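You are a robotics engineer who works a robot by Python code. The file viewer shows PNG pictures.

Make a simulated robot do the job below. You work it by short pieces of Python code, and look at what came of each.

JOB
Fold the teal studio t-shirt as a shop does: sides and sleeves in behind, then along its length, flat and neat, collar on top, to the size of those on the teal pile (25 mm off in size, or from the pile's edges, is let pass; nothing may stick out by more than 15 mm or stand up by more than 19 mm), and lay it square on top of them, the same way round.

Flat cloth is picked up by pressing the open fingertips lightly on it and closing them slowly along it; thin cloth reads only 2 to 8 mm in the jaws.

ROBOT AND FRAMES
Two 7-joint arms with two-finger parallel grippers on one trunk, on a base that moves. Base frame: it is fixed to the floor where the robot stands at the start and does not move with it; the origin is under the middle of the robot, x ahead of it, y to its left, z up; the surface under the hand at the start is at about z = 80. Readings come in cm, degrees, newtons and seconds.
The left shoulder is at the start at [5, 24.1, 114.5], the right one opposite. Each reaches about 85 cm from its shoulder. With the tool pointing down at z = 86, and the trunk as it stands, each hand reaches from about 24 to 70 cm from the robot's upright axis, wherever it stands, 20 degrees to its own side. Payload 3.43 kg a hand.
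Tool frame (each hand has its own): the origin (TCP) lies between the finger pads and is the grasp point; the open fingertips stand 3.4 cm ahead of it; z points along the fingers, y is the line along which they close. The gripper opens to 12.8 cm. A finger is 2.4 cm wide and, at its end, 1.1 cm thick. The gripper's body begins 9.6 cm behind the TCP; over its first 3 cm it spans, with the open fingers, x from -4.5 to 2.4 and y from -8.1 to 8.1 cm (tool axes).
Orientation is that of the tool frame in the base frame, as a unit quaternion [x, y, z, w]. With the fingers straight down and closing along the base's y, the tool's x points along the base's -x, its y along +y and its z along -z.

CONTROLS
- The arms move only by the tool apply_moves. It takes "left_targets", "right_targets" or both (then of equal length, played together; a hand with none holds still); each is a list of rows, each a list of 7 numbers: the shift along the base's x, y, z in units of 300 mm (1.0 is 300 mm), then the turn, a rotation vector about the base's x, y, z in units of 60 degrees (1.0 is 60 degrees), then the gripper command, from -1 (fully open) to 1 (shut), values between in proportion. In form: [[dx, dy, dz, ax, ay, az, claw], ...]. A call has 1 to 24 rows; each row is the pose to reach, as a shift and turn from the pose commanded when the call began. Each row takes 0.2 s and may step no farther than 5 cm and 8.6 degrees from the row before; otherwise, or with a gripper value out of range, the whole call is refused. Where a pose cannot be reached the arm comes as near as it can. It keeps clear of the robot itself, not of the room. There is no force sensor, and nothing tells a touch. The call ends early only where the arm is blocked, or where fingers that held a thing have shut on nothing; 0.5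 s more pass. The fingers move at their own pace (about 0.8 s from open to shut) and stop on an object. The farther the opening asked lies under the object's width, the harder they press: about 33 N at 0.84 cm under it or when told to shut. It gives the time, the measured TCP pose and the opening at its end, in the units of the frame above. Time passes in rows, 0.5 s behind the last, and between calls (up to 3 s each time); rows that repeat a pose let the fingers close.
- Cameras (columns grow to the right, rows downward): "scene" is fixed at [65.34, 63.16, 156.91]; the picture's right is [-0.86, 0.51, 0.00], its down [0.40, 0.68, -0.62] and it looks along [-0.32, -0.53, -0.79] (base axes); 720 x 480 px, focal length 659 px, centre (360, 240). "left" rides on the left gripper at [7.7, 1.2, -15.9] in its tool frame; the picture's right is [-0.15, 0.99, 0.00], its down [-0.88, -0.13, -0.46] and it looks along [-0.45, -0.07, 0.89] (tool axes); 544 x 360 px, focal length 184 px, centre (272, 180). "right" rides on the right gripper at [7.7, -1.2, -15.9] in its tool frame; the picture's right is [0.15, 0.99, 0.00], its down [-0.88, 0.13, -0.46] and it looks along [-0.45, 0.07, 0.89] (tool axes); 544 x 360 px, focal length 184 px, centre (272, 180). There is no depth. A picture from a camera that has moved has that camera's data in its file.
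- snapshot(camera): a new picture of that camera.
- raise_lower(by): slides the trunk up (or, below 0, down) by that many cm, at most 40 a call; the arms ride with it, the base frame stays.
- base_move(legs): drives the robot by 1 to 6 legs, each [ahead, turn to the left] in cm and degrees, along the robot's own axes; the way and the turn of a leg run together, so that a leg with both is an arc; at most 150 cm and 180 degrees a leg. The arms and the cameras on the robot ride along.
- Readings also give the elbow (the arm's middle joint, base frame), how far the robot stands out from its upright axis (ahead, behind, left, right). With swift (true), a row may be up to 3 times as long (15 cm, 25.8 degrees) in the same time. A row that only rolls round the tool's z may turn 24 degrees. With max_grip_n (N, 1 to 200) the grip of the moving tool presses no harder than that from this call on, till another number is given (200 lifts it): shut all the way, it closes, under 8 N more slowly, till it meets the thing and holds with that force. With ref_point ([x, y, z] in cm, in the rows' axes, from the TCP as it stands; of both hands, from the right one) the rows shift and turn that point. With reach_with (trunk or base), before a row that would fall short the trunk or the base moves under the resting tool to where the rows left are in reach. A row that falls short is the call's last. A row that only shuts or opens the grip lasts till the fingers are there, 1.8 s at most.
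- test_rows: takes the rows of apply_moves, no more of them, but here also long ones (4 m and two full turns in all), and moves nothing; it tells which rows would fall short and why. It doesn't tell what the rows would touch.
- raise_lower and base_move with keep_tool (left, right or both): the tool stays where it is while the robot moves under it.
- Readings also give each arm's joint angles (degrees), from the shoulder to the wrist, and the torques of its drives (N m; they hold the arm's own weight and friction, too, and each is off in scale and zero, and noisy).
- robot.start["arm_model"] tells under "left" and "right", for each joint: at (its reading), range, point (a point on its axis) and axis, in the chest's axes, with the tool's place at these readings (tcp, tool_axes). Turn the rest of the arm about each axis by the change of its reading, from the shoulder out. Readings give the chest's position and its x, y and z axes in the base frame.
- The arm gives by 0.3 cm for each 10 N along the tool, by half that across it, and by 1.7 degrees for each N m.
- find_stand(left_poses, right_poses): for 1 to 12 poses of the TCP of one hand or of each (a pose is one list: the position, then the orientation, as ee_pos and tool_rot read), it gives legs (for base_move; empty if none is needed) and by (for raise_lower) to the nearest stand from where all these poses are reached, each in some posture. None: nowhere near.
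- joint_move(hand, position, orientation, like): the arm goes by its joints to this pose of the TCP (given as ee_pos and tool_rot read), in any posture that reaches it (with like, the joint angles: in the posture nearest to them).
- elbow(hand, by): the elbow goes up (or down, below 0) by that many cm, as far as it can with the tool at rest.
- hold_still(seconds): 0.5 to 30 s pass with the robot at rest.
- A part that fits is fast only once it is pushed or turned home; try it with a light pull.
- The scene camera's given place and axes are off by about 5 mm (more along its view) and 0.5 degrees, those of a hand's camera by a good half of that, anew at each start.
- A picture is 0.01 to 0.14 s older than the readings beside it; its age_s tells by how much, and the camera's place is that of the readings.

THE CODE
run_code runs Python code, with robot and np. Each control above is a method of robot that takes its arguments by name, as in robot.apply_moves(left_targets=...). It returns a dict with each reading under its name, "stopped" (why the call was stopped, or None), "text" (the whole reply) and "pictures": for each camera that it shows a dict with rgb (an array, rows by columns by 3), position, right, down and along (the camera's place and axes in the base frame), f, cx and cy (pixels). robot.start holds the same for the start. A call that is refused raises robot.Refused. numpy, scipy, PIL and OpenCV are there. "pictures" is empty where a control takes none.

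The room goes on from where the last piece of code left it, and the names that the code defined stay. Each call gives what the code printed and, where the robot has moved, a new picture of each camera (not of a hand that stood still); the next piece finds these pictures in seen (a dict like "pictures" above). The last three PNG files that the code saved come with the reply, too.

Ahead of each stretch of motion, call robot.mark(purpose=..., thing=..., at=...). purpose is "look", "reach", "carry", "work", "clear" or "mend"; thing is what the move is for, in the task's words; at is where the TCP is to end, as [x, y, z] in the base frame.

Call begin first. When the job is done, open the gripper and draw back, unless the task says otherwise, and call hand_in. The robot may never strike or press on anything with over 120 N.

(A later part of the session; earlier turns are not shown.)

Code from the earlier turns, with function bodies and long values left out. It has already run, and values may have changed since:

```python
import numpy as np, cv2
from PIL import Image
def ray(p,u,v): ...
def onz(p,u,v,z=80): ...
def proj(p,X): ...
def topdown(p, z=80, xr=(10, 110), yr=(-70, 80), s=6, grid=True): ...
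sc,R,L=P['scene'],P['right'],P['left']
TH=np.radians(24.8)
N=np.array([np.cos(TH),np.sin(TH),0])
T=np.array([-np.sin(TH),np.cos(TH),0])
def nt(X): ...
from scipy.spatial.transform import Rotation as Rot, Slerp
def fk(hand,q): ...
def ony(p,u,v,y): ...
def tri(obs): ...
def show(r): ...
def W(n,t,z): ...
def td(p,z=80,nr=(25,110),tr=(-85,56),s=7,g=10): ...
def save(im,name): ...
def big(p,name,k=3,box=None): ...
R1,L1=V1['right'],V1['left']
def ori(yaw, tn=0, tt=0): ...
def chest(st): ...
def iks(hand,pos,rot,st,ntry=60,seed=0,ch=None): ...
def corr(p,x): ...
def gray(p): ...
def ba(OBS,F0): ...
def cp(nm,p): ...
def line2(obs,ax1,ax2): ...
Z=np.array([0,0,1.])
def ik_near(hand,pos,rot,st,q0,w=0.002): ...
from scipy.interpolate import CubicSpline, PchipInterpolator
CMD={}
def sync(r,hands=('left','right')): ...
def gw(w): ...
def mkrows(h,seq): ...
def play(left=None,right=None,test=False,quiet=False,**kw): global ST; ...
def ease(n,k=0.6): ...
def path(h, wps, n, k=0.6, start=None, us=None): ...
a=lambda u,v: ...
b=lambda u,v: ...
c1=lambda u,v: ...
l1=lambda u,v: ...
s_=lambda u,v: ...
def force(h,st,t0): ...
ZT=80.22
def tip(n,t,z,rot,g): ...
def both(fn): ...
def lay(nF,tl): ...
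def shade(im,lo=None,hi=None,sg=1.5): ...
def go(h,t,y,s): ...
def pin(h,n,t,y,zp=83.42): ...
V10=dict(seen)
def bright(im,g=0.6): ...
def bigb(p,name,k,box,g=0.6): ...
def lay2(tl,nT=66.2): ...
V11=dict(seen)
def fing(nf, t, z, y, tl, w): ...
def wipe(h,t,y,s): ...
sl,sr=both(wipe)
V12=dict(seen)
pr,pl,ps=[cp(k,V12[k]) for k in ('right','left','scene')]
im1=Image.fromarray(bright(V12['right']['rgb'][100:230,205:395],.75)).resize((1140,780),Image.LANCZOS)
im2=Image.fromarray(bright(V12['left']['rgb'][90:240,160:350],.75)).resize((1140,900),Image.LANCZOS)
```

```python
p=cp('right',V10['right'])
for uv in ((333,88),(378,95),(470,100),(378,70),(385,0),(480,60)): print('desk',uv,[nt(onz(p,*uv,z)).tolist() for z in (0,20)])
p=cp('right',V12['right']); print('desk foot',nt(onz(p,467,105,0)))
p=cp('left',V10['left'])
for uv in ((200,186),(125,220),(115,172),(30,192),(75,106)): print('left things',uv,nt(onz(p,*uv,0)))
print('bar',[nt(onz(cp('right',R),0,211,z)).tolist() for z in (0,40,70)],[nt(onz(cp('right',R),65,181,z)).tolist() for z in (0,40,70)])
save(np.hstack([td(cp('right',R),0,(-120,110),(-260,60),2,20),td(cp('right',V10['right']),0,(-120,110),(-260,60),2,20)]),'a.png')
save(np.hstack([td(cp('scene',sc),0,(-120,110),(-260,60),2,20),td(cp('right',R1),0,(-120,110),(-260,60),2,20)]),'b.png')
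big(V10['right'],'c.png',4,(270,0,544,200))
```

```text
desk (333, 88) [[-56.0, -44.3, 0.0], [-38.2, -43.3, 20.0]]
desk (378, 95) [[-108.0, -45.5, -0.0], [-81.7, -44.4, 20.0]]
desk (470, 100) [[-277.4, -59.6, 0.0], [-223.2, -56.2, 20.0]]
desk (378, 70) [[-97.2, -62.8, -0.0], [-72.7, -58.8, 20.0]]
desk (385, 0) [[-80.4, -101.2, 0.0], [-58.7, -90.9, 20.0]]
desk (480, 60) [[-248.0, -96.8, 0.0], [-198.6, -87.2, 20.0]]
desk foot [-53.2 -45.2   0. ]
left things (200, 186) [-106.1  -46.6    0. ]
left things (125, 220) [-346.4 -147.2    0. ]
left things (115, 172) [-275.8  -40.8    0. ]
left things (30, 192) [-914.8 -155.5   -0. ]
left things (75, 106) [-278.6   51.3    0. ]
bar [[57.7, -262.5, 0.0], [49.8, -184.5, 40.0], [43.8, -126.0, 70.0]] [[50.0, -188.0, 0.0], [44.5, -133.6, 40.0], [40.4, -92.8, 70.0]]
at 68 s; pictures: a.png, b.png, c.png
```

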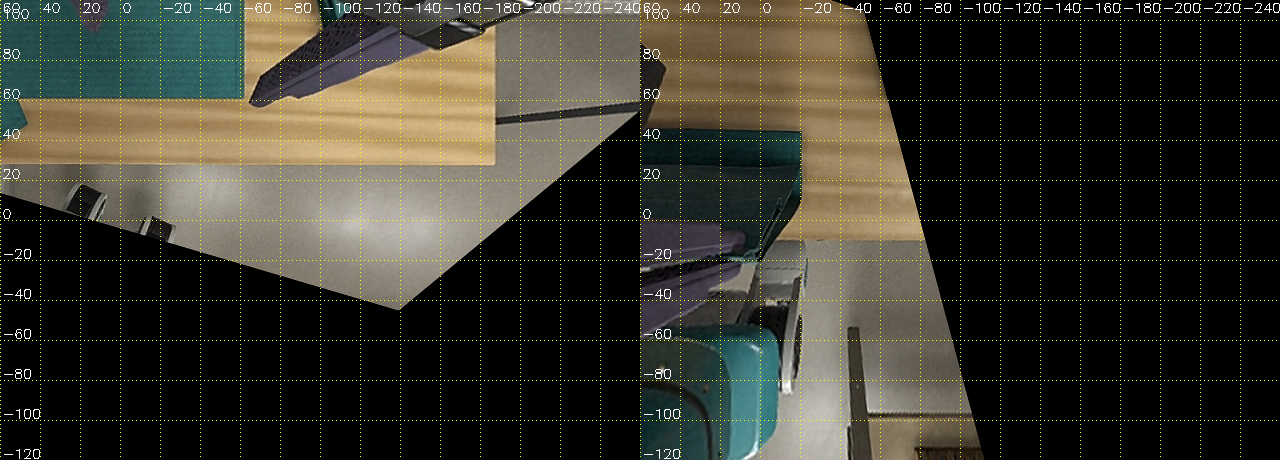

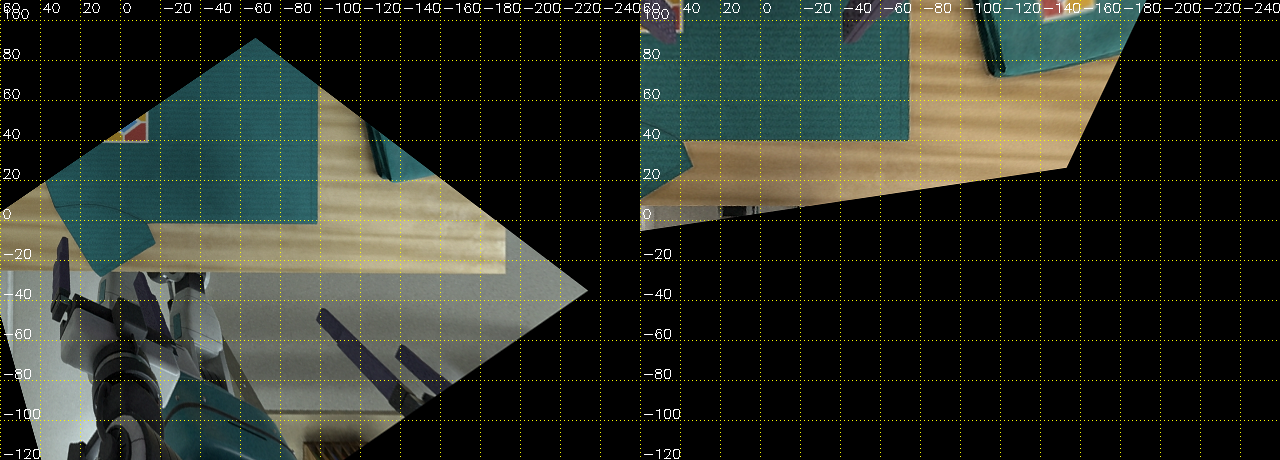

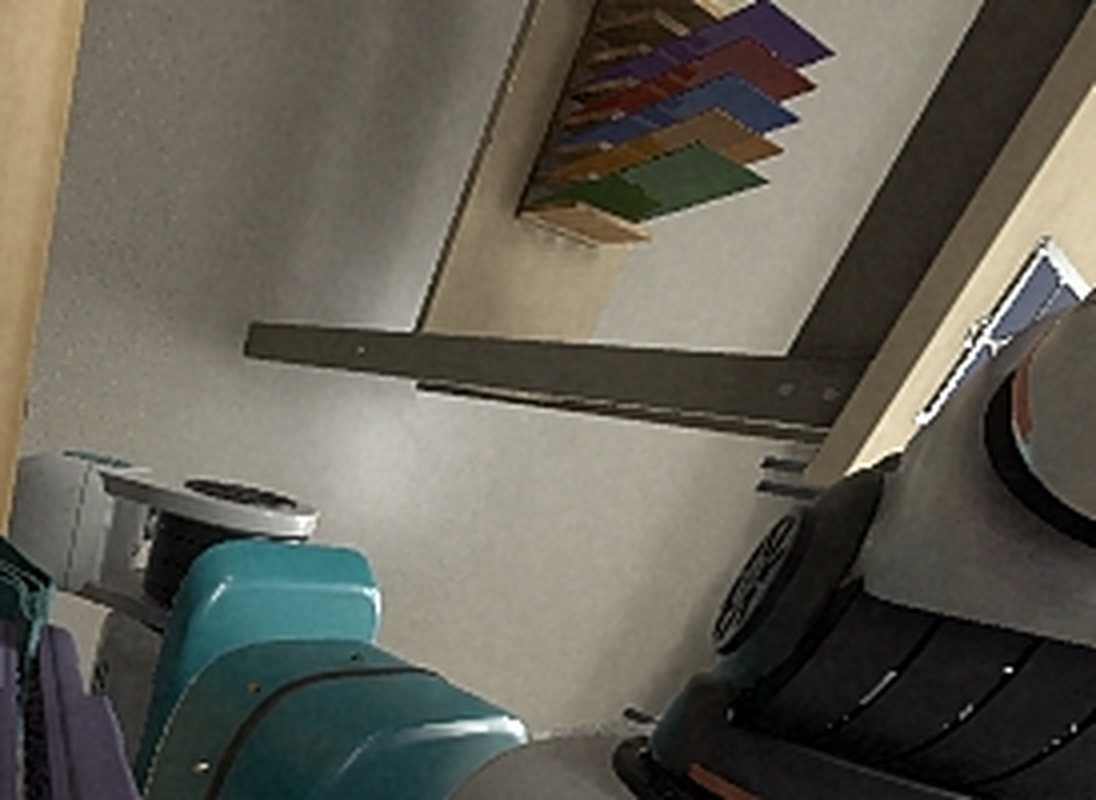

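```python
PA=13.9; U=np.cos(np.radians(PA))*N+np.sin(np.radians(PA))*T; Vv=np.cross(Z,U); PO=W(57.4,-61.0,0)
def pw(u,v,z): return PO+u*U+v*Vv+z*Z
def prot(h,tl): return Rot.from_rotvec(-Vv*np.radians(tl))*ori((PA-90) if h=='left' else (PA+90))
def ptip(h,u,v,z,tl,g):
    rot=prot(h,tl); return (pw(u,v,z)-3.4*rot.as_matrix()[:,2],rot,g)
def fake(n,t,hd,z=114.5):
    a=TH+np.radians(hd); Rc=np.array([[np.cos(a),-np.sin(a),0],[np.sin(a),np.cos(a),0],[0,0,1]])
    return {'chest position':W(n,t,z),'chest axes':Rc.T}
def wr(h,pose,st):
    c,Rc=chest(st); w=Rc.T@(pose[0]-23.6*pose[1].as_matrix()[:,2]-c); sh=np.array([5,24.1 if h=='left' else -24.1,0])
    return np.round(w,0).tolist(),round(float(np.linalg.norm(w-sh)),1)
for stn in ((10,-52,0),(10,-58,0),(10,-60,8),(11,-66,10),(8,-62,5)):
    st=fake(*stn); print(stn)
    for u,z,tl in ((38,119,68),(20,99,60),(2.3,85,55),(-3,86,55)):
        print('  ',u,[wr(h,ptip(h,u,s*11.1,z,tl,1),st) for h,s in (('left',1),('right',-1))])
st=fake(11.8,-11.1,10)
print(wr('left',(W(43.5,1.2,83.7),ori(0)),st),wr('right',(W(65.8,0.8,83.7),ori(180)),st))
```

```text
(10, -52, 0)
   38 [([57.0, 5.0, 15.0], 57.6), ([63.0, -17.0, 15.0], 59.9)]
   20 [([41.0, 1.0, -2.0], 43.2), ([47.0, -21.0, -2.0], 42.0)]
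   2.3 [([25.0, -3.0, -14.0], 36.7), ([31.0, -25.0, -14.0], 29.4)]
   -3 [([20.0, -4.0, -13.0], 34.8), ([26.0, -26.0, -13.0], 24.5)]
(10, -58, 0)
   38 [([57.0, 11.0, 15.0], 55.9), ([63.0, -11.0, 15.0], 61.0)]
   20 [([41.0, 7.0, -2.0], 40.3), ([47.0, -15.0, -2.0], 42.9)]
   2.3 [([25.0, 3.0, -14.0], 32.6), ([31.0, -19.0, -14.0], 29.9)]
   -3 [([20.0, 2.0, -13.0], 30.1), ([26.0, -20.0, -13.0], 24.8)]
(10, -60, 8)
   38 [([59.0, 5.0, 15.0], 58.8), ([61.0, -17.0, 15.0], 58.1)]
   20 [([42.0, 3.0, -2.0], 42.8), ([45.0, -19.0, -2.0], 40.0)]
   2.3 [([26.0, 1.0, -14.0], 33.9), ([28.0, -21.0, -14.0], 27.3)]
   -3 [([21.0, 1.0, -13.0], 30.9), ([23.0, -21.0, -13.0], 22.4)]
(11, -66, 10)
   38 [([59.0, 9.0, 15.0], 57.8), ([60.0, -13.0, 15.0], 58.2)]
   20 [([42.0, 8.0, -2.0], 40.9), ([44.0, -14.0, -2.0], 40.2)]
   2.3 [([26.0, 7.0, -14.0], 30.7), ([28.0, -16.0, -14.0], 27.9)]
   -3 [([21.0, 6.0, -13.0], 27.1), ([22.0, -16.0, -13.0], 23.1)]
(8, -62, 5)
   38 [([60.0, 10.0, 15.0], 59.1), ([64.0, -12.0, 15.0], 61.8)]
   20 [([44.0, 7.0, -2.0], 42.8), ([48.0, -15.0, -2.0], 43.7)]
   2.3 [([28.0, 5.0, -14.0], 33.3), ([31.0, -17.0, -14.0], 30.7)]
   -3 [([23.0, 4.0, -13.0], 30.0), ([26.0, -18.0, -13.0], 25.6)]
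([33.0, 7.0, -7.0], 34.1) ([55.0, 2.0, -7.0], 57.2)
at 68 s; pictures: none, as the robot has not moved
```

```python
PL,PR=(43.5,1.2),(65.8,0.8)
robot.mark(purpose='reach',thing='teal studio t-shirt, both edges at half length',at=W(*PR,85.5).tolist())
r=robot.base_move(legs=[[1.8,10]]); ST=r; sync(r); show(r)
sl=path('left',[(W(PL[0]+0.5,PL[1]+4,91),ori(-8),gw(6.5)),(W(*PL,85.8),ori(1),gw(6.5))],18,k=0.7,us=[0,0.85,1])
sr=path('right',[(W(PR[0],PR[1]-2.5,91),ori(171),gw(6.5)),(W(*PR,85.8),ori(181),gw(6.5))],18,k=0.7,us=[0,0.85,1])
if 'every row' in play(sl,sr,test=True): r=play(sl,sr)
```

```text
stopped None
t 69.5
robot x, y, heading [15.17, -5.02, 34.3]
stands out [56.0, 28.0, 57.0, 48.0]
chest position [15.22, -5.13, 114.5]
left nt [53.2 39.6 99.3] w 6.04 elbow [ 23.   41.7 122.5] q [121.3, 60.0, -120.2, 81.3, 105.4, -89.5, -72.1]
right nt [ 64.  -21.6  99.4] w 6.0 elbow [ 47.4 -46.6 123.7] q [112.0, 36.6, -106.2, 90.0, 107.7, -87.5, -39.9]
every row is in reach
left err 0.05 0.3
right err 0.03 0.2
stopped None
t 73.5
robot x, y, heading [15.18, -5.02, 34.4]
stands out [65.0, 28.0, 39.0, 30.0]
chest position [15.22, -5.15, 114.57]
left nt [43.5  1.2 85.8] w 6.36 elbow [ 38.8  26.3 125.3] q [113.0, 18.2, -123.3, 120.4, 98.1, -57.9, 84.8]
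right nt [65.8  0.8 85.8] w 6.6 elbow [ 50.2 -24.4 114.3] q [90.4, -4.7, -103.8, 48.5, 99.8, -80.0, -119.1]
at 74 s; pictures: scene, right, left
```

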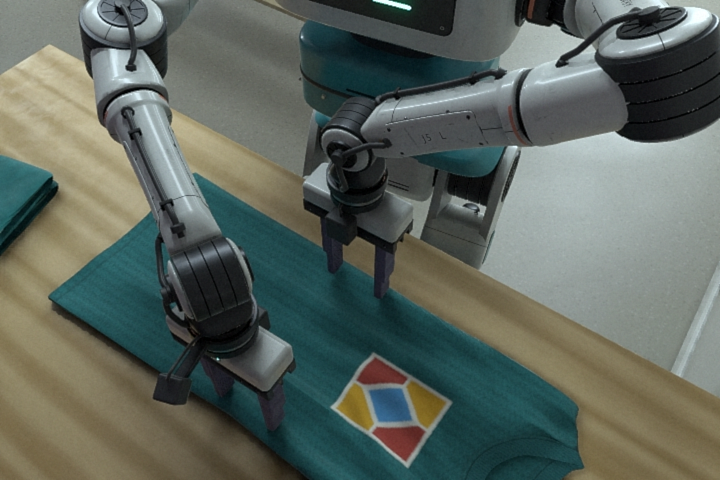

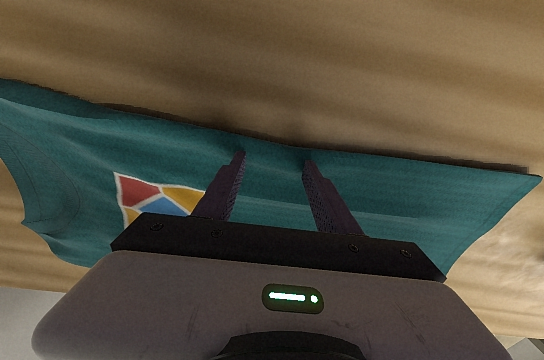

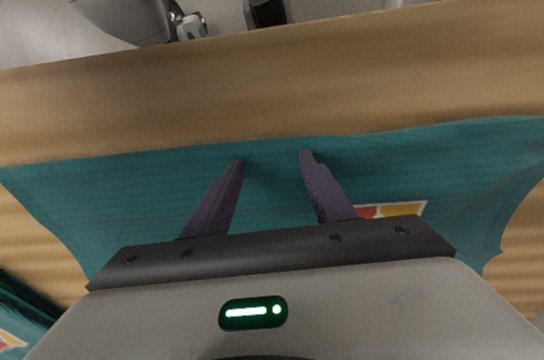

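```python
V13=dict(seen)
pr,pl,ps=[cp(k,V13[k]) for k in ('right','left','scene')]
TQ0={h:np.array(ST[h+'_joint torques']) for h in ('left','right')}
ims=[]
for p in (pl,pr):
    im=bright(td(p,ZT+0.6,(35,75),(-40,42),16,5),0.7)
    for (n_,t_) in (PL,PR):
        for s in (-1,1):
            cv2.rectangle(im,(int((42-(t_+s*3.25))*16),int((75-n_-1.2)*16)),(int((42-(t_+s*4.35))*16),int((75-n_+1.2)*16)),(255,0,0),1)
    ims.append(im)
save(np.vstack(ims),'a.png')
bigb(V13['right'],'b.png',3,(0,50,544,290),0.6)
bigb(V13['scene'],'c.png',6,(420,330,620,480),0.6)
```

```text
at 74 s; pictures: a.png, b.png, c.png
```

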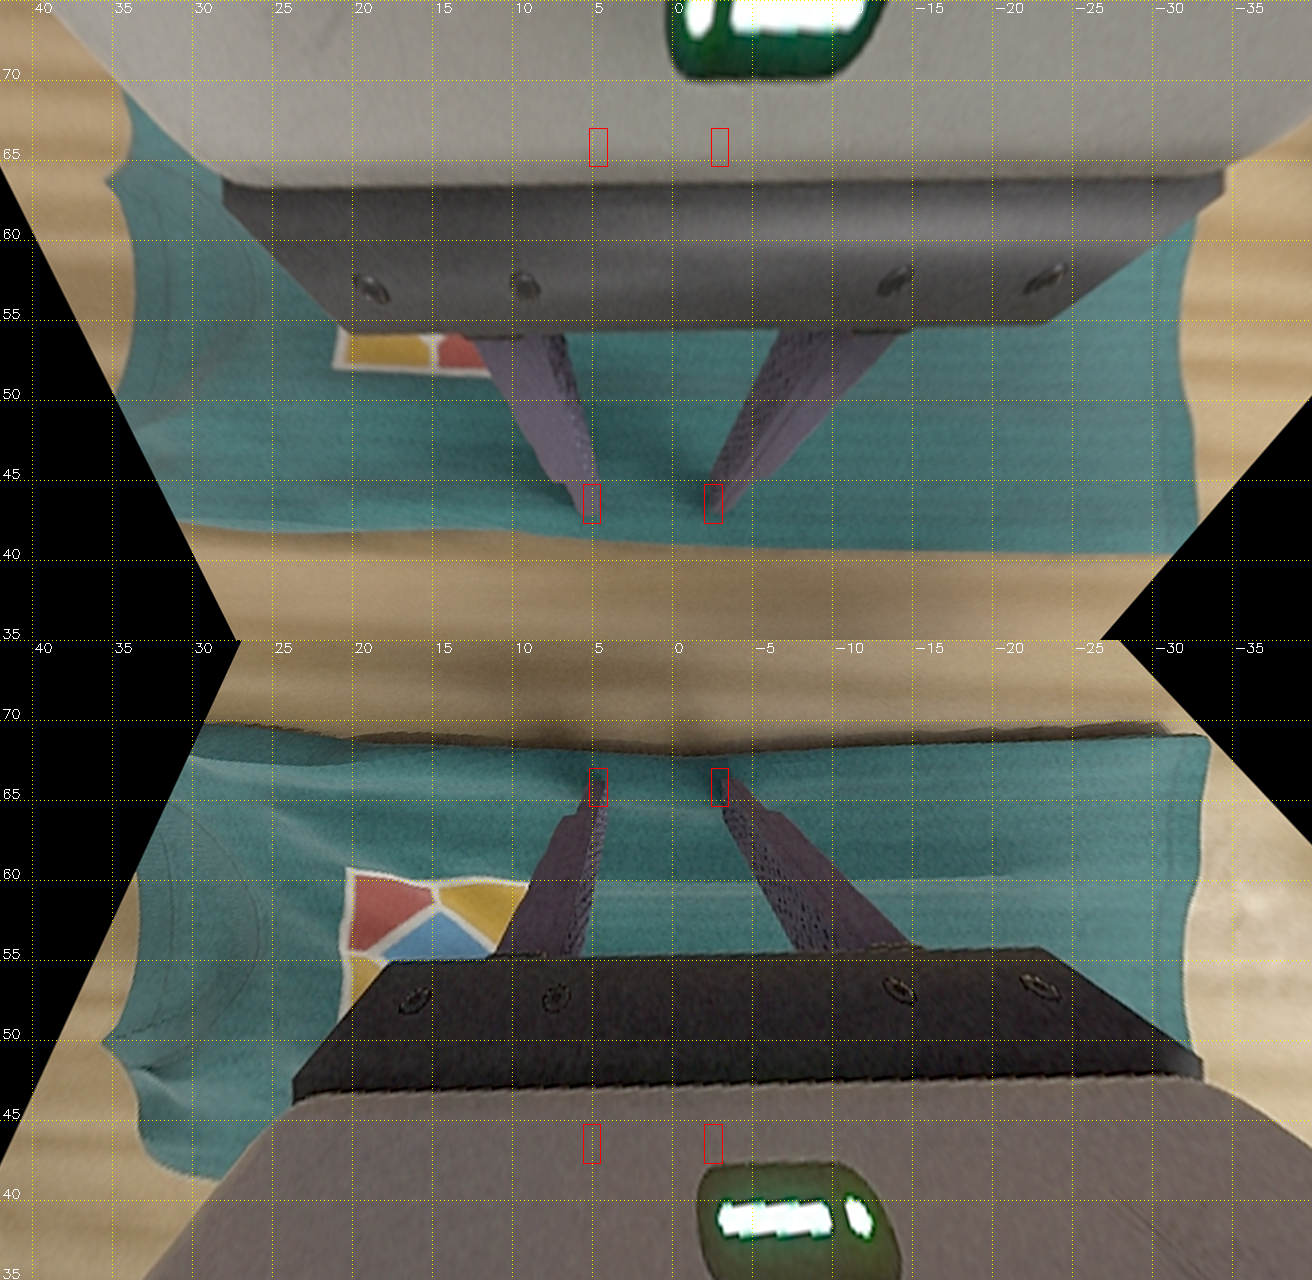

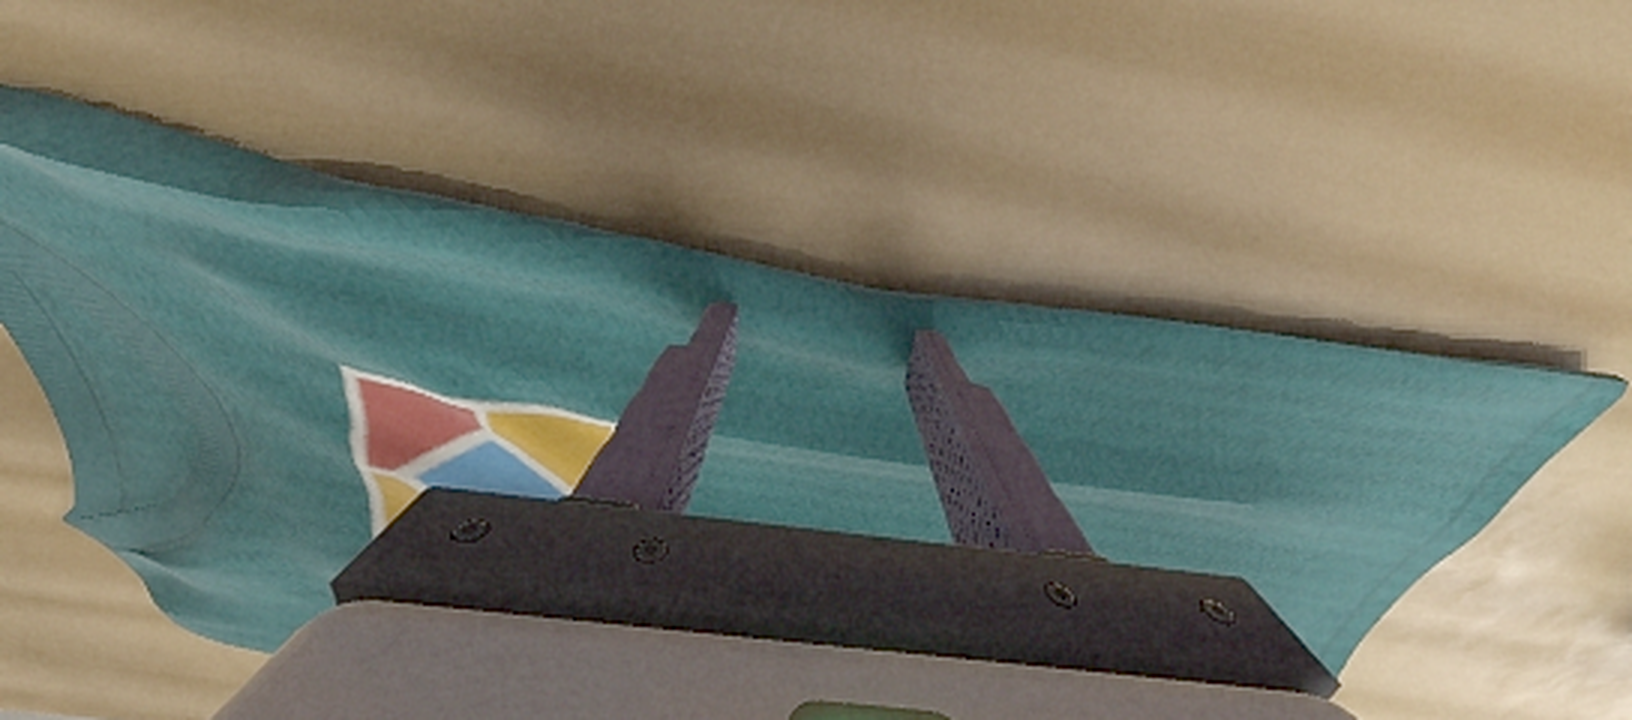

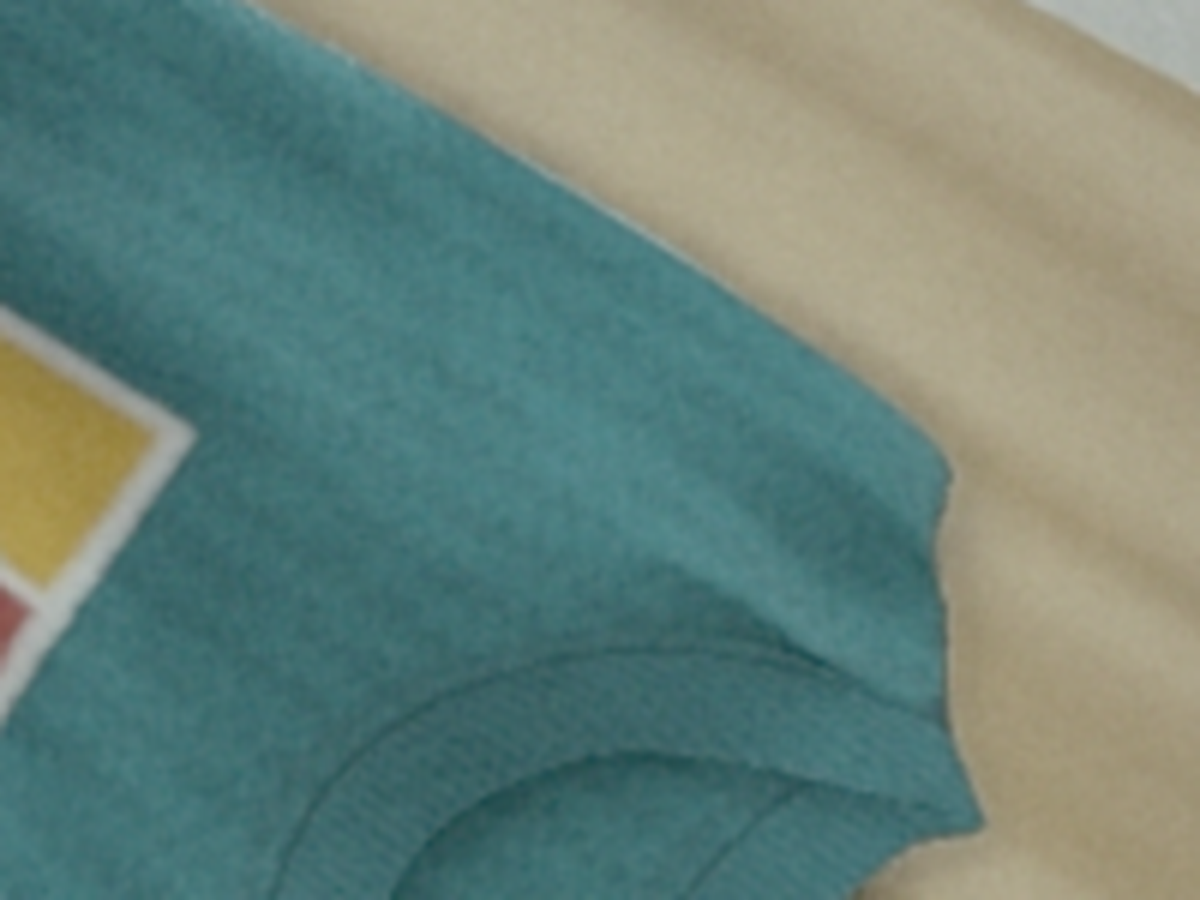

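```python
robot.mark(purpose='work',thing='teal studio t-shirt: pinch at half length',at=W(*PR,83.9).tolist())
def pin2(h,P_,y,zp=83.58):
    s=path(h,[(W(*P_,zp),ori(y),gw(6.5))],5,k=0.9)
    return s+[(W(*P_,zp),ori(y),gw(w)) for w in [6.5,5.9,5.3,4.7,4.1,3.5,2.9,2.3,1.6,0,0]]
r=play(pin2('left',PL,1),pin2('right',PR,181))
for h in ('left','right'): print(r[h+'_ee_pos'],force(h,r,TQ0[h]))
```

```text
left err 0.34 0.3
right err 0.33 0.2
stopped None
t 84.3
robot x, y, heading [15.18, -5.02, 34.4]
stands out [65.0, 28.0, 38.0, 30.0]
chest position [15.17, -5.21, 114.56]
left nt [43.5  1.1 83.9] w 0.8 elbow [ 39.3  26.  124. ] q [110.5, 17.6, -124.8, 119.9, 94.3, -56.1, 86.4]
right nt [65.8  0.8 83.9] w 0.84 elbow [ 50.1 -24.1 113.1] q [88.1, -5.2, -103.9, 47.2, 98.1, -78.6, -119.5]
[38.98, 19.26, 83.91] [-1.2  0.6 -6.4]
[59.44, 28.35, 83.91] [ 0.5  1.6 -6.7]
at 84 s; pictures: scene, right, left
```

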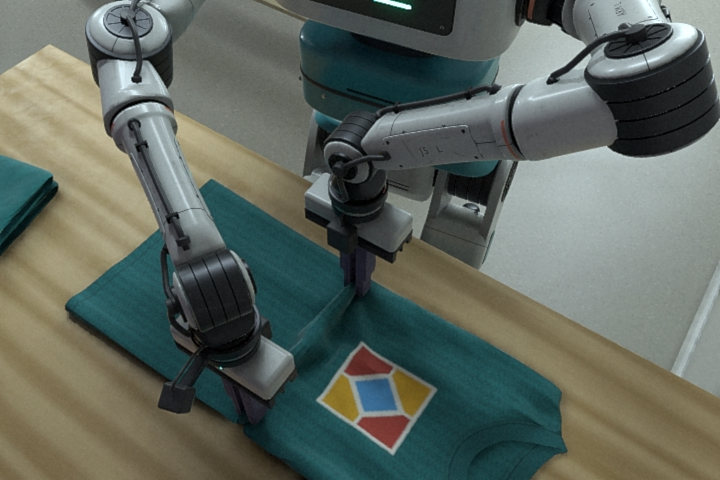

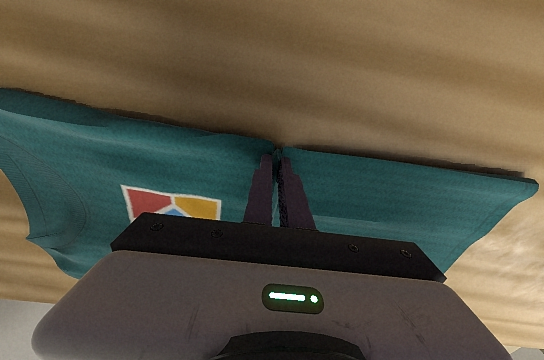

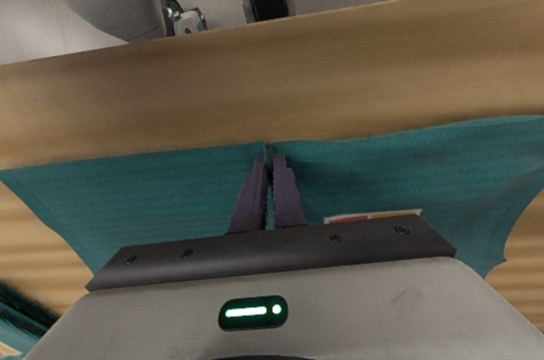

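```python
HS=11.3
def pair(h,n,t,z,phi,tl,g=1,hs=None):
    hs=HS if hs is None else hs
    u=np.cos(np.radians(phi))*N+np.sin(np.radians(phi))*T; v=np.cross(Z,u); s=1 if h=='left' else -1
    rot=Rot.from_rotvec(-v*np.radians(tl))*ori(phi-90*s)
    return (W(n,t,z)+s*hs*v-3.4*rot.as_matrix()[:,2],rot,g)
def pairpath(keys,us,n,k=0.7):
    f=PchipInterpolator(us,np.array(keys,float)); K=f(np.clip(ease(n,k),0,1))
    return [[pair(h,*kk[:5],hs=kk[5]) for kk in K] for h in ('left','right')]
keys=[(54.65,0.95,80.3,91,0,11.15),(54.6,0.8,90,91,2,11.3),(54.2,0,103,89,6,11.3),(54,-1.5,113.5,78,14,11.3),(57,-3.5,119,50,32,11.3),(62,-4.5,120,16,52,11.3)]
us=[0,0.15,0.35,0.54,0.76,1]
sl,sr=pairpath(keys,us,24,0.6)
def steps(h,s):
    q=[(*CMD[h],0)]+list(s); return round(max(np.linalg.norm(q[i+1][0]-q[i][0]) for i in range(len(s))),2),round(max(np.degrees((q[i+1][1]*q[i][1].inv()).magnitude()) for i in range(len(s))),1)
print(steps('left',sl),steps('right',sr))
play(sl,sr,test=True)
```

```text
(np.float64(3.38), np.float64(8.8)) (np.float64(3.56), np.float64(8.8))
every row is in reach
at 85 s; pictures: scene
```

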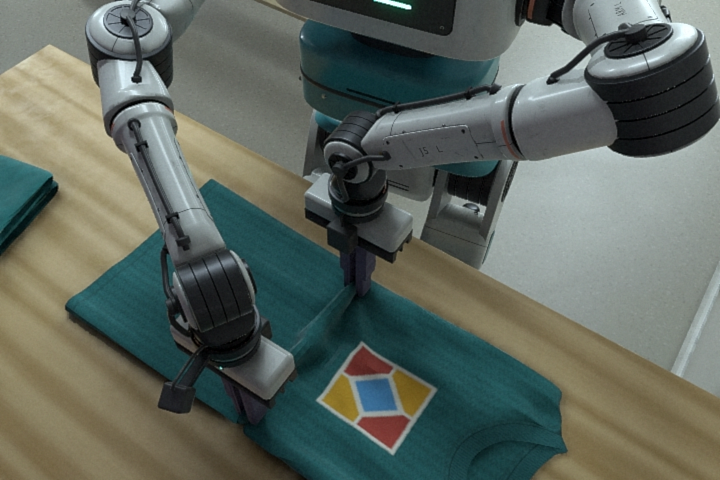

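```python
keys=[(54.65,0.95,80.3,91,0,11.15),(54.6,0.8,90,91,2,11.3),(54.2,0,103,89,6,11.3),(54,-1.5,113.5,77,15,11.3),(57,-3.5,119,51,32,11.3),(61.5,-4.5,120,22,48,11.3)]
us=[0,0.15,0.35,0.54,0.76,1]
sl,sr=pairpath(keys,us,24,0.6)
print(steps('left',sl),steps('right',sr))
robot.mark(purpose='work',thing='teal studio t-shirt: fold along its length, hem half behind',at=sr[-1][0].tolist())
if 'every row' in play(sl,sr,test=True): r=play(sl,sr)
```

```text
(np.float64(3.38), np.float64(8.0)) (np.float64(3.59), np.float64(8.0))
every row is in reach
left err 0.06 0.3
right err 0.04 0.2
stopped None
t 89.8
robot x, y, heading [15.18, -5.02, 34.4]
stands out [54.0, 28.0, 40.0, 50.0]
chest position [15.23, -5.14, 114.54]
left nt [ 54.9   5.  122.3] w 0.76 elbow [ 27.9  26.3 138.3] q [144.7, 22.5, -99.9, 110.0, 93.3, -90.6, 5.1]
right nt [ 63.4 -15.9 122.3] w 0.78 elbow [ 41.6 -50.9 130.1] q [131.3, 44.3, -91.6, 112.3, 87.4, -77.7, -30.6]
at 90 s; pictures: scene, right, left
```

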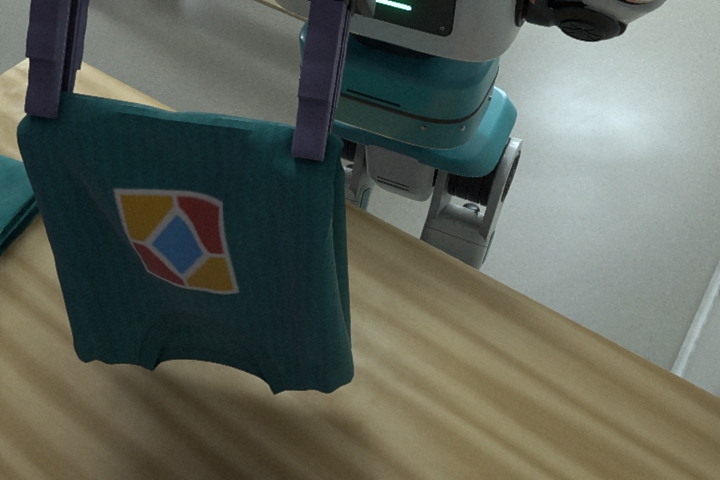

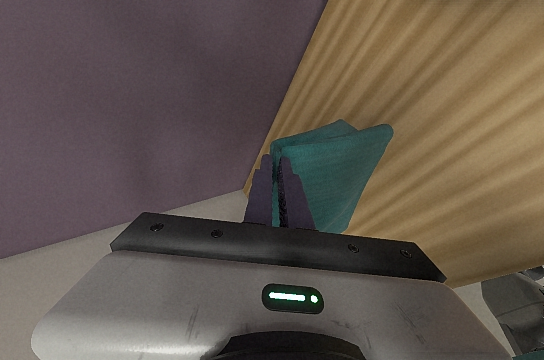

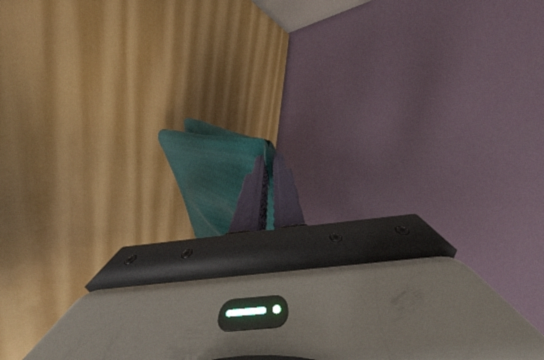

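```python
V14=dict(seen)
pr,pl,ps=[cp(k,V14[k]) for k in ('right','left','scene')]
bigb(V14['scene'],'a.png',3,(0,60,420,440),0.6)
im1=Image.fromarray(bright(V14['right']['rgb'][105:245,250:410],.7)).resize((960,840),Image.LANCZOS)
im2=Image.fromarray(bright(V14['left']['rgb'][105:245,140:300],.7)).resize((960,840),Image.LANCZOS)
save(np.hstack([np.array(im1),np.array(im2)]),'b.png')
```

```text
at 90 s; pictures: a.png, b.png
```

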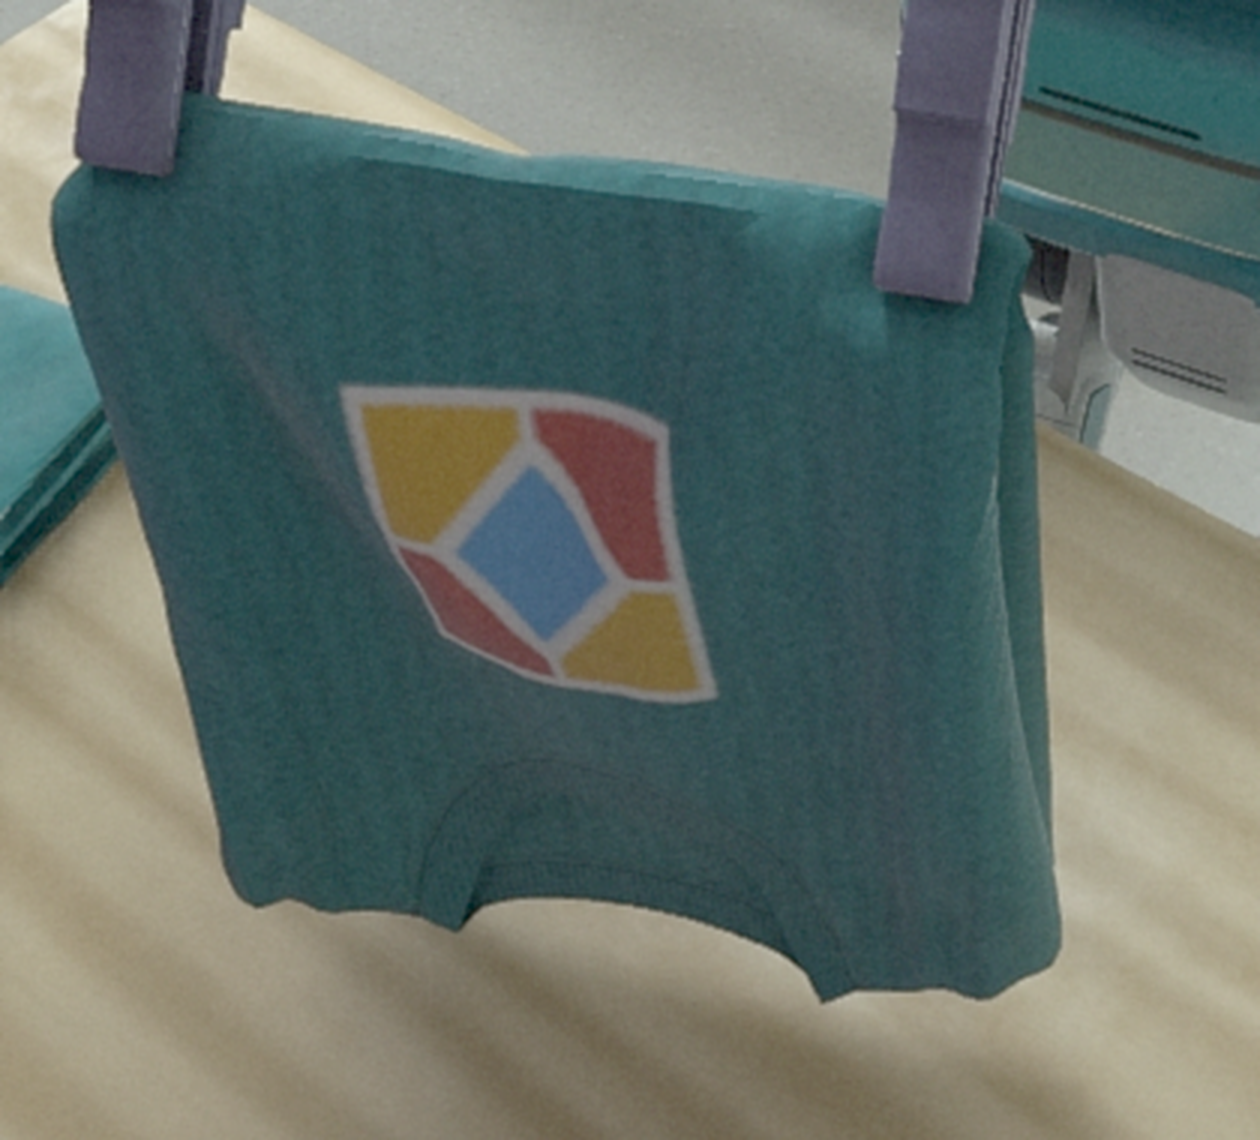

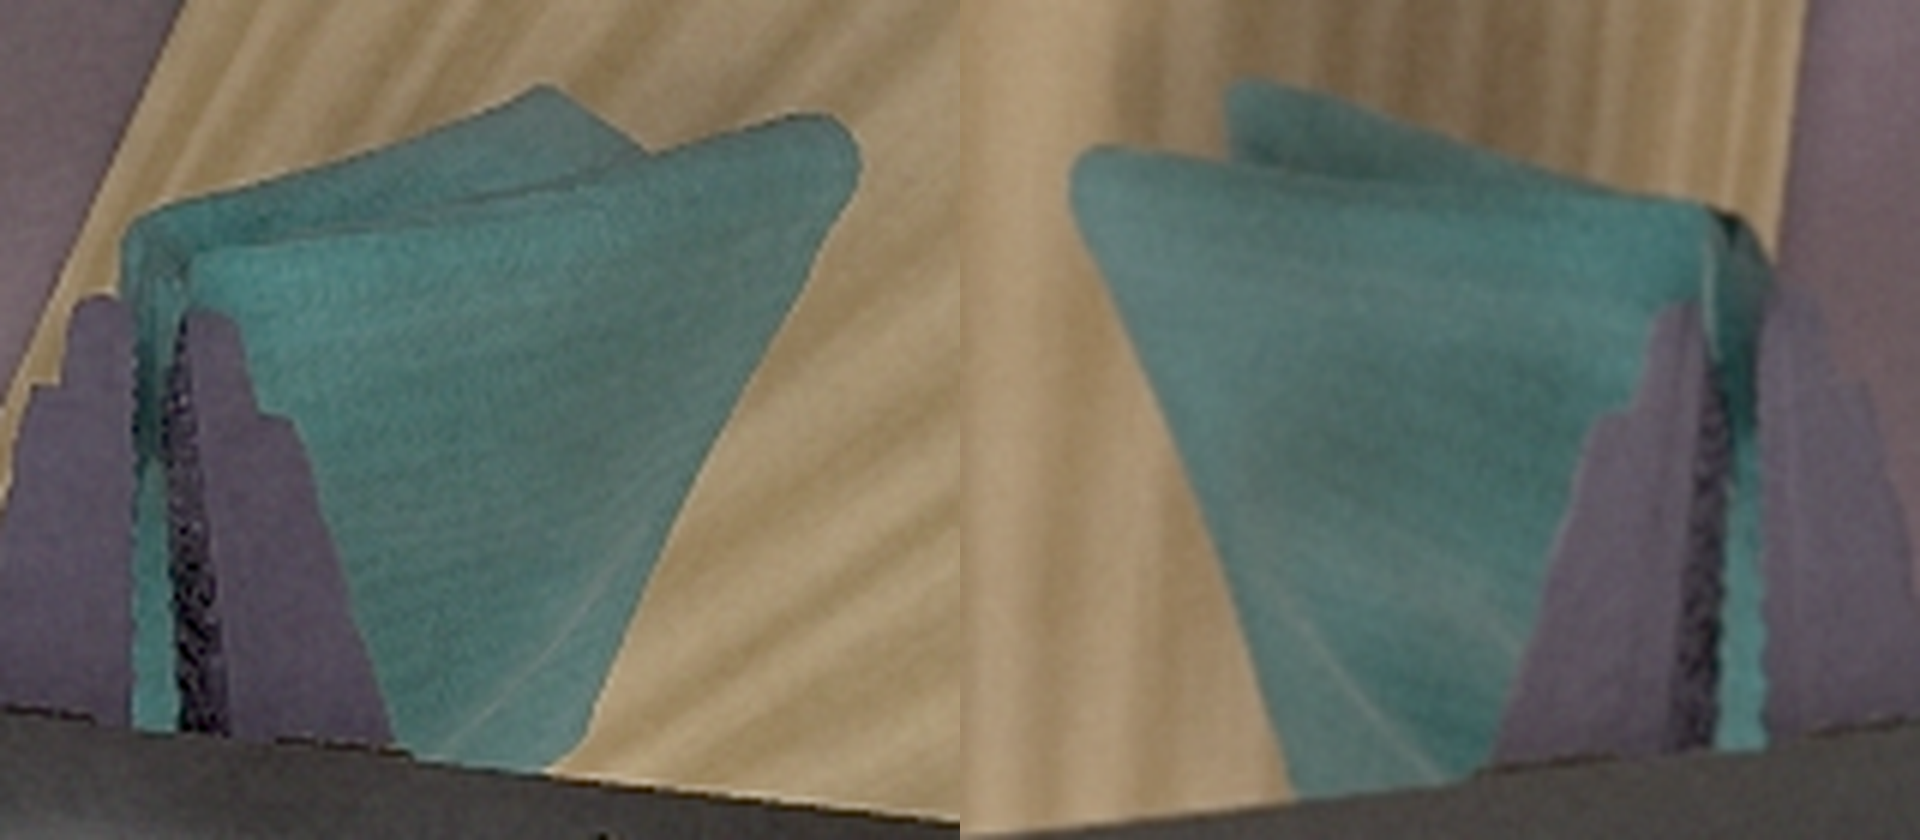

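```python
C0=W(61.5,-4.5,120); u0=np.cos(np.radians(22))*N+np.sin(np.radians(22))*T; v0=np.cross(Z,u0)
def uvz(X): d=X-C0; return np.round([d@u0,d@v0,d[2]],1)
print('R sh',[uvz(onz(pr,250+545/6,105+85/6,z)) for z in (90,)], 'R hem',uvz(onz(pr,250+835/6,105+118/6,89.7)),uvz(onz(pr,250+860/6,105+165/6,89.7)),uvz(onz(pr,250+580/6,105+745/6,89.7)))
print('L sh',uvz(onz(pl,140+280/6,105+80/6,90)),'L hem',uvz(onz(pl,140+125/6,105+155/6,89.7)),uvz(onz(pl,140+335/6,105+790/6,89.7)))
for nm,(a_,b_,z) in dict(Rsh=(255,905,90),Rsh2=(225,860,90),Lsh=(985,1000,90),Lsh2=(1058,955,90),tipR=(458,932,87),tipL=(824,1002,87),neck=(600,898,89),logoTR=(440,632,103.3),logoTL=(718,697,103.3),logoBR=(340,384,115),logoBL=(667,428,115)).items(): print(nm,uvz(onz(ps,a_/3,60+b_/3,z)))
X,e=tri([(pr,250+545/6,105+85/6),(ps,255/3,60+905/3)]); print(uvz(X),e)
X,e=tri([(pl,140+280/6,105+80/6),(ps,1045/3,60+970/3)]); print(uvz(X),e)
```

```text
R sh [array([  9. , -14.3, -30. ])] R hem [ -1.5 -15.5 -30.3] [ -2.8 -14.3 -30.3] [ -2.   12.3 -30.3]
L sh [  5.6  15.4 -30. ] L hem [ -0.4  14.1 -30.3] [ -2.4 -13.8 -30.3]
Rsh [  8.2 -14.2 -30. ]
Rsh2 [  6.7 -16.2 -30. ]
Lsh [  6.1  13.4 -30. ]
Lsh2 [  3.8  15.6 -30. ]
tipR [  6.4  -7.7 -33. ]
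tipL [  6.1   7.  -33. ]
neck [  4.7  -2.1 -31. ]
logoTR [  3.1  -5.5 -16.7]
logoTL [  3.6   4.3 -16.7]
logoBR [ 2.7 -5.6 -5. ]
logoBL [ 2.3  4.1 -5. ]
[  8.6 -14.2 -29.5] [array([0.4, 1.1]), array([-2.6,  0.6])]
[  5.1  15.5 -28.7] [array([0.1, 0.3]), array([0.7, 0.1])]
at 90 s; pictures: none, as the robot has not moved
```

```python
robot.mark(purpose='carry',thing='teal studio t-shirt to the teal pile',at=W(62,-64,122).tolist())
r=robot.base_move(legs=[[-15,0],[3,-95],[38.5,0],[11.5,93.5]]); ST=r; show(r)
print(nt([*r['robot x, y, heading'][:2],0]),r['robot x, y, heading'][2]-24.8)
```

```text
stopped stopped in leg 4: the robot was blocked (the scanner: something stands in the base's way); the commanded pose is now the measured one
t 105.1
robot x, y, heading [32.99, -51.03, 18.7]
stands out [54.0, 28.0, 40.0, 50.0]
chest position [33.22, -50.79, 114.54]
left nt [ 54.8 -56.3 122.3] w 0.72 elbow [ 34.7 -28.4 138.3] q [144.5, 22.6, -99.7, 110.1, 93.3, -90.7, 5.1]
right nt [ 57.3 -78.8 122.3] w 0.76 elbow [  26.7 -106.6  130. ] q [131.1, 44.5, -91.4, 112.7, 87.0, -77.6, -30.5]
[  8.5 -60.2   0. ] -6.100000000000001
at 105 s; pictures: scene, right, left
```

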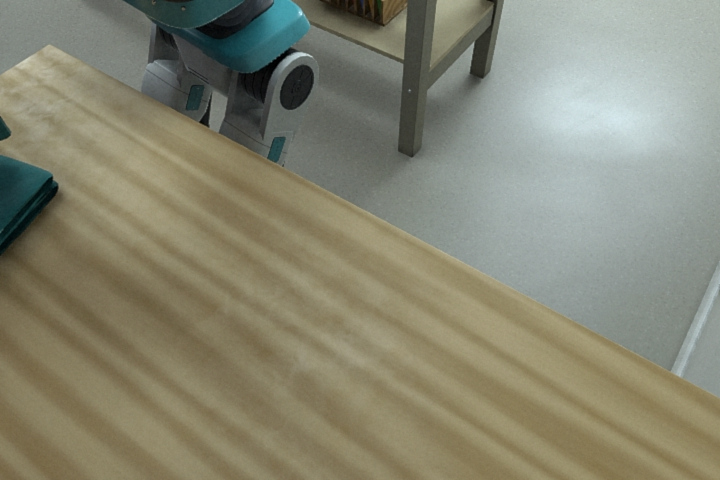

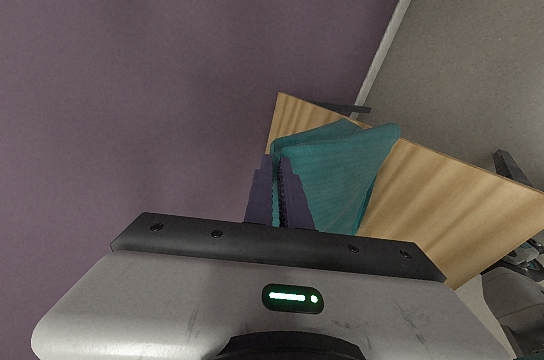

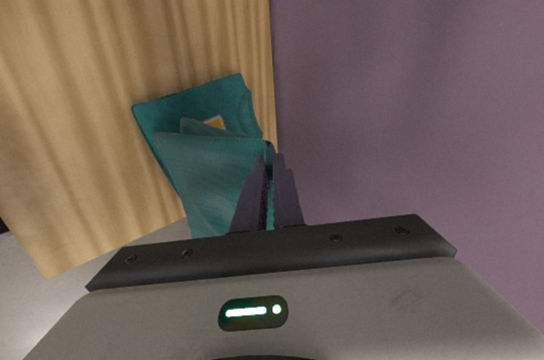

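```python
sync(ST); V15=dict(seen)
pr,pl,ps=[cp(k,V15[k]) for k in ('right','left','scene')]
bigb(V15['right'],'a.png',8,(430,130,544,330),0.6)
save(bright(td(pr,0,(-20,115),(-130,-20),7,10),0.6),'b.png')
bigb(V15['left'],'c.png',6,(115,55,300,250),0.7)
show(ST)
for u,z,tl in ((37,113.6,68),(37,113.6,80),(20,101,60),(2.1,85,55),(-3,86,55)):
    print(u,[wr(h,ptip(h,u,s*11.3,z,tl,1),ST) for h,s in (('left',1),('right',-1))])
```

```text
stopped stopped in leg 4: the robot was blocked (the scanner: something stands in the base's way); the commanded pose is now the measured one
t 105.1
robot x, y, heading [32.99, -51.03, 18.7]
stands out [54.0, 28.0, 40.0, 50.0]
chest position [33.22, -50.79, 114.54]
left nt [ 54.8 -56.3 122.3] w 0.72 elbow [ 34.7 -28.4 138.3] q [144.5, 22.6, -99.7, 110.1, 93.3, -90.7, 5.1]
right nt [ 57.3 -78.8 122.3] w 0.76 elbow [  26.7 -106.6  130. ] q [131.1, 44.5, -91.4, 112.7, 87.0, -77.6, -30.5]
37 [([56.0, 19.0, 9.0], 51.8), ([63.0, -2.0, 9.0], 63.1)]
37 [([54.0, 18.0, 4.0], 49.8), ([62.0, -3.0, 4.0], 61.0)]
20 [([41.0, 14.0, -0.0], 37.8), ([49.0, -8.0, -0.0], 47.1)]
2.1 [([26.0, 8.0, -14.0], 29.8), ([33.0, -13.0, -14.0], 33.5)]
-3 [([21.0, 6.0, -13.0], 27.3), ([29.0, -15.0, -13.0], 28.5)]
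at 105 s; pictures: a.png, b.png, c.png
```

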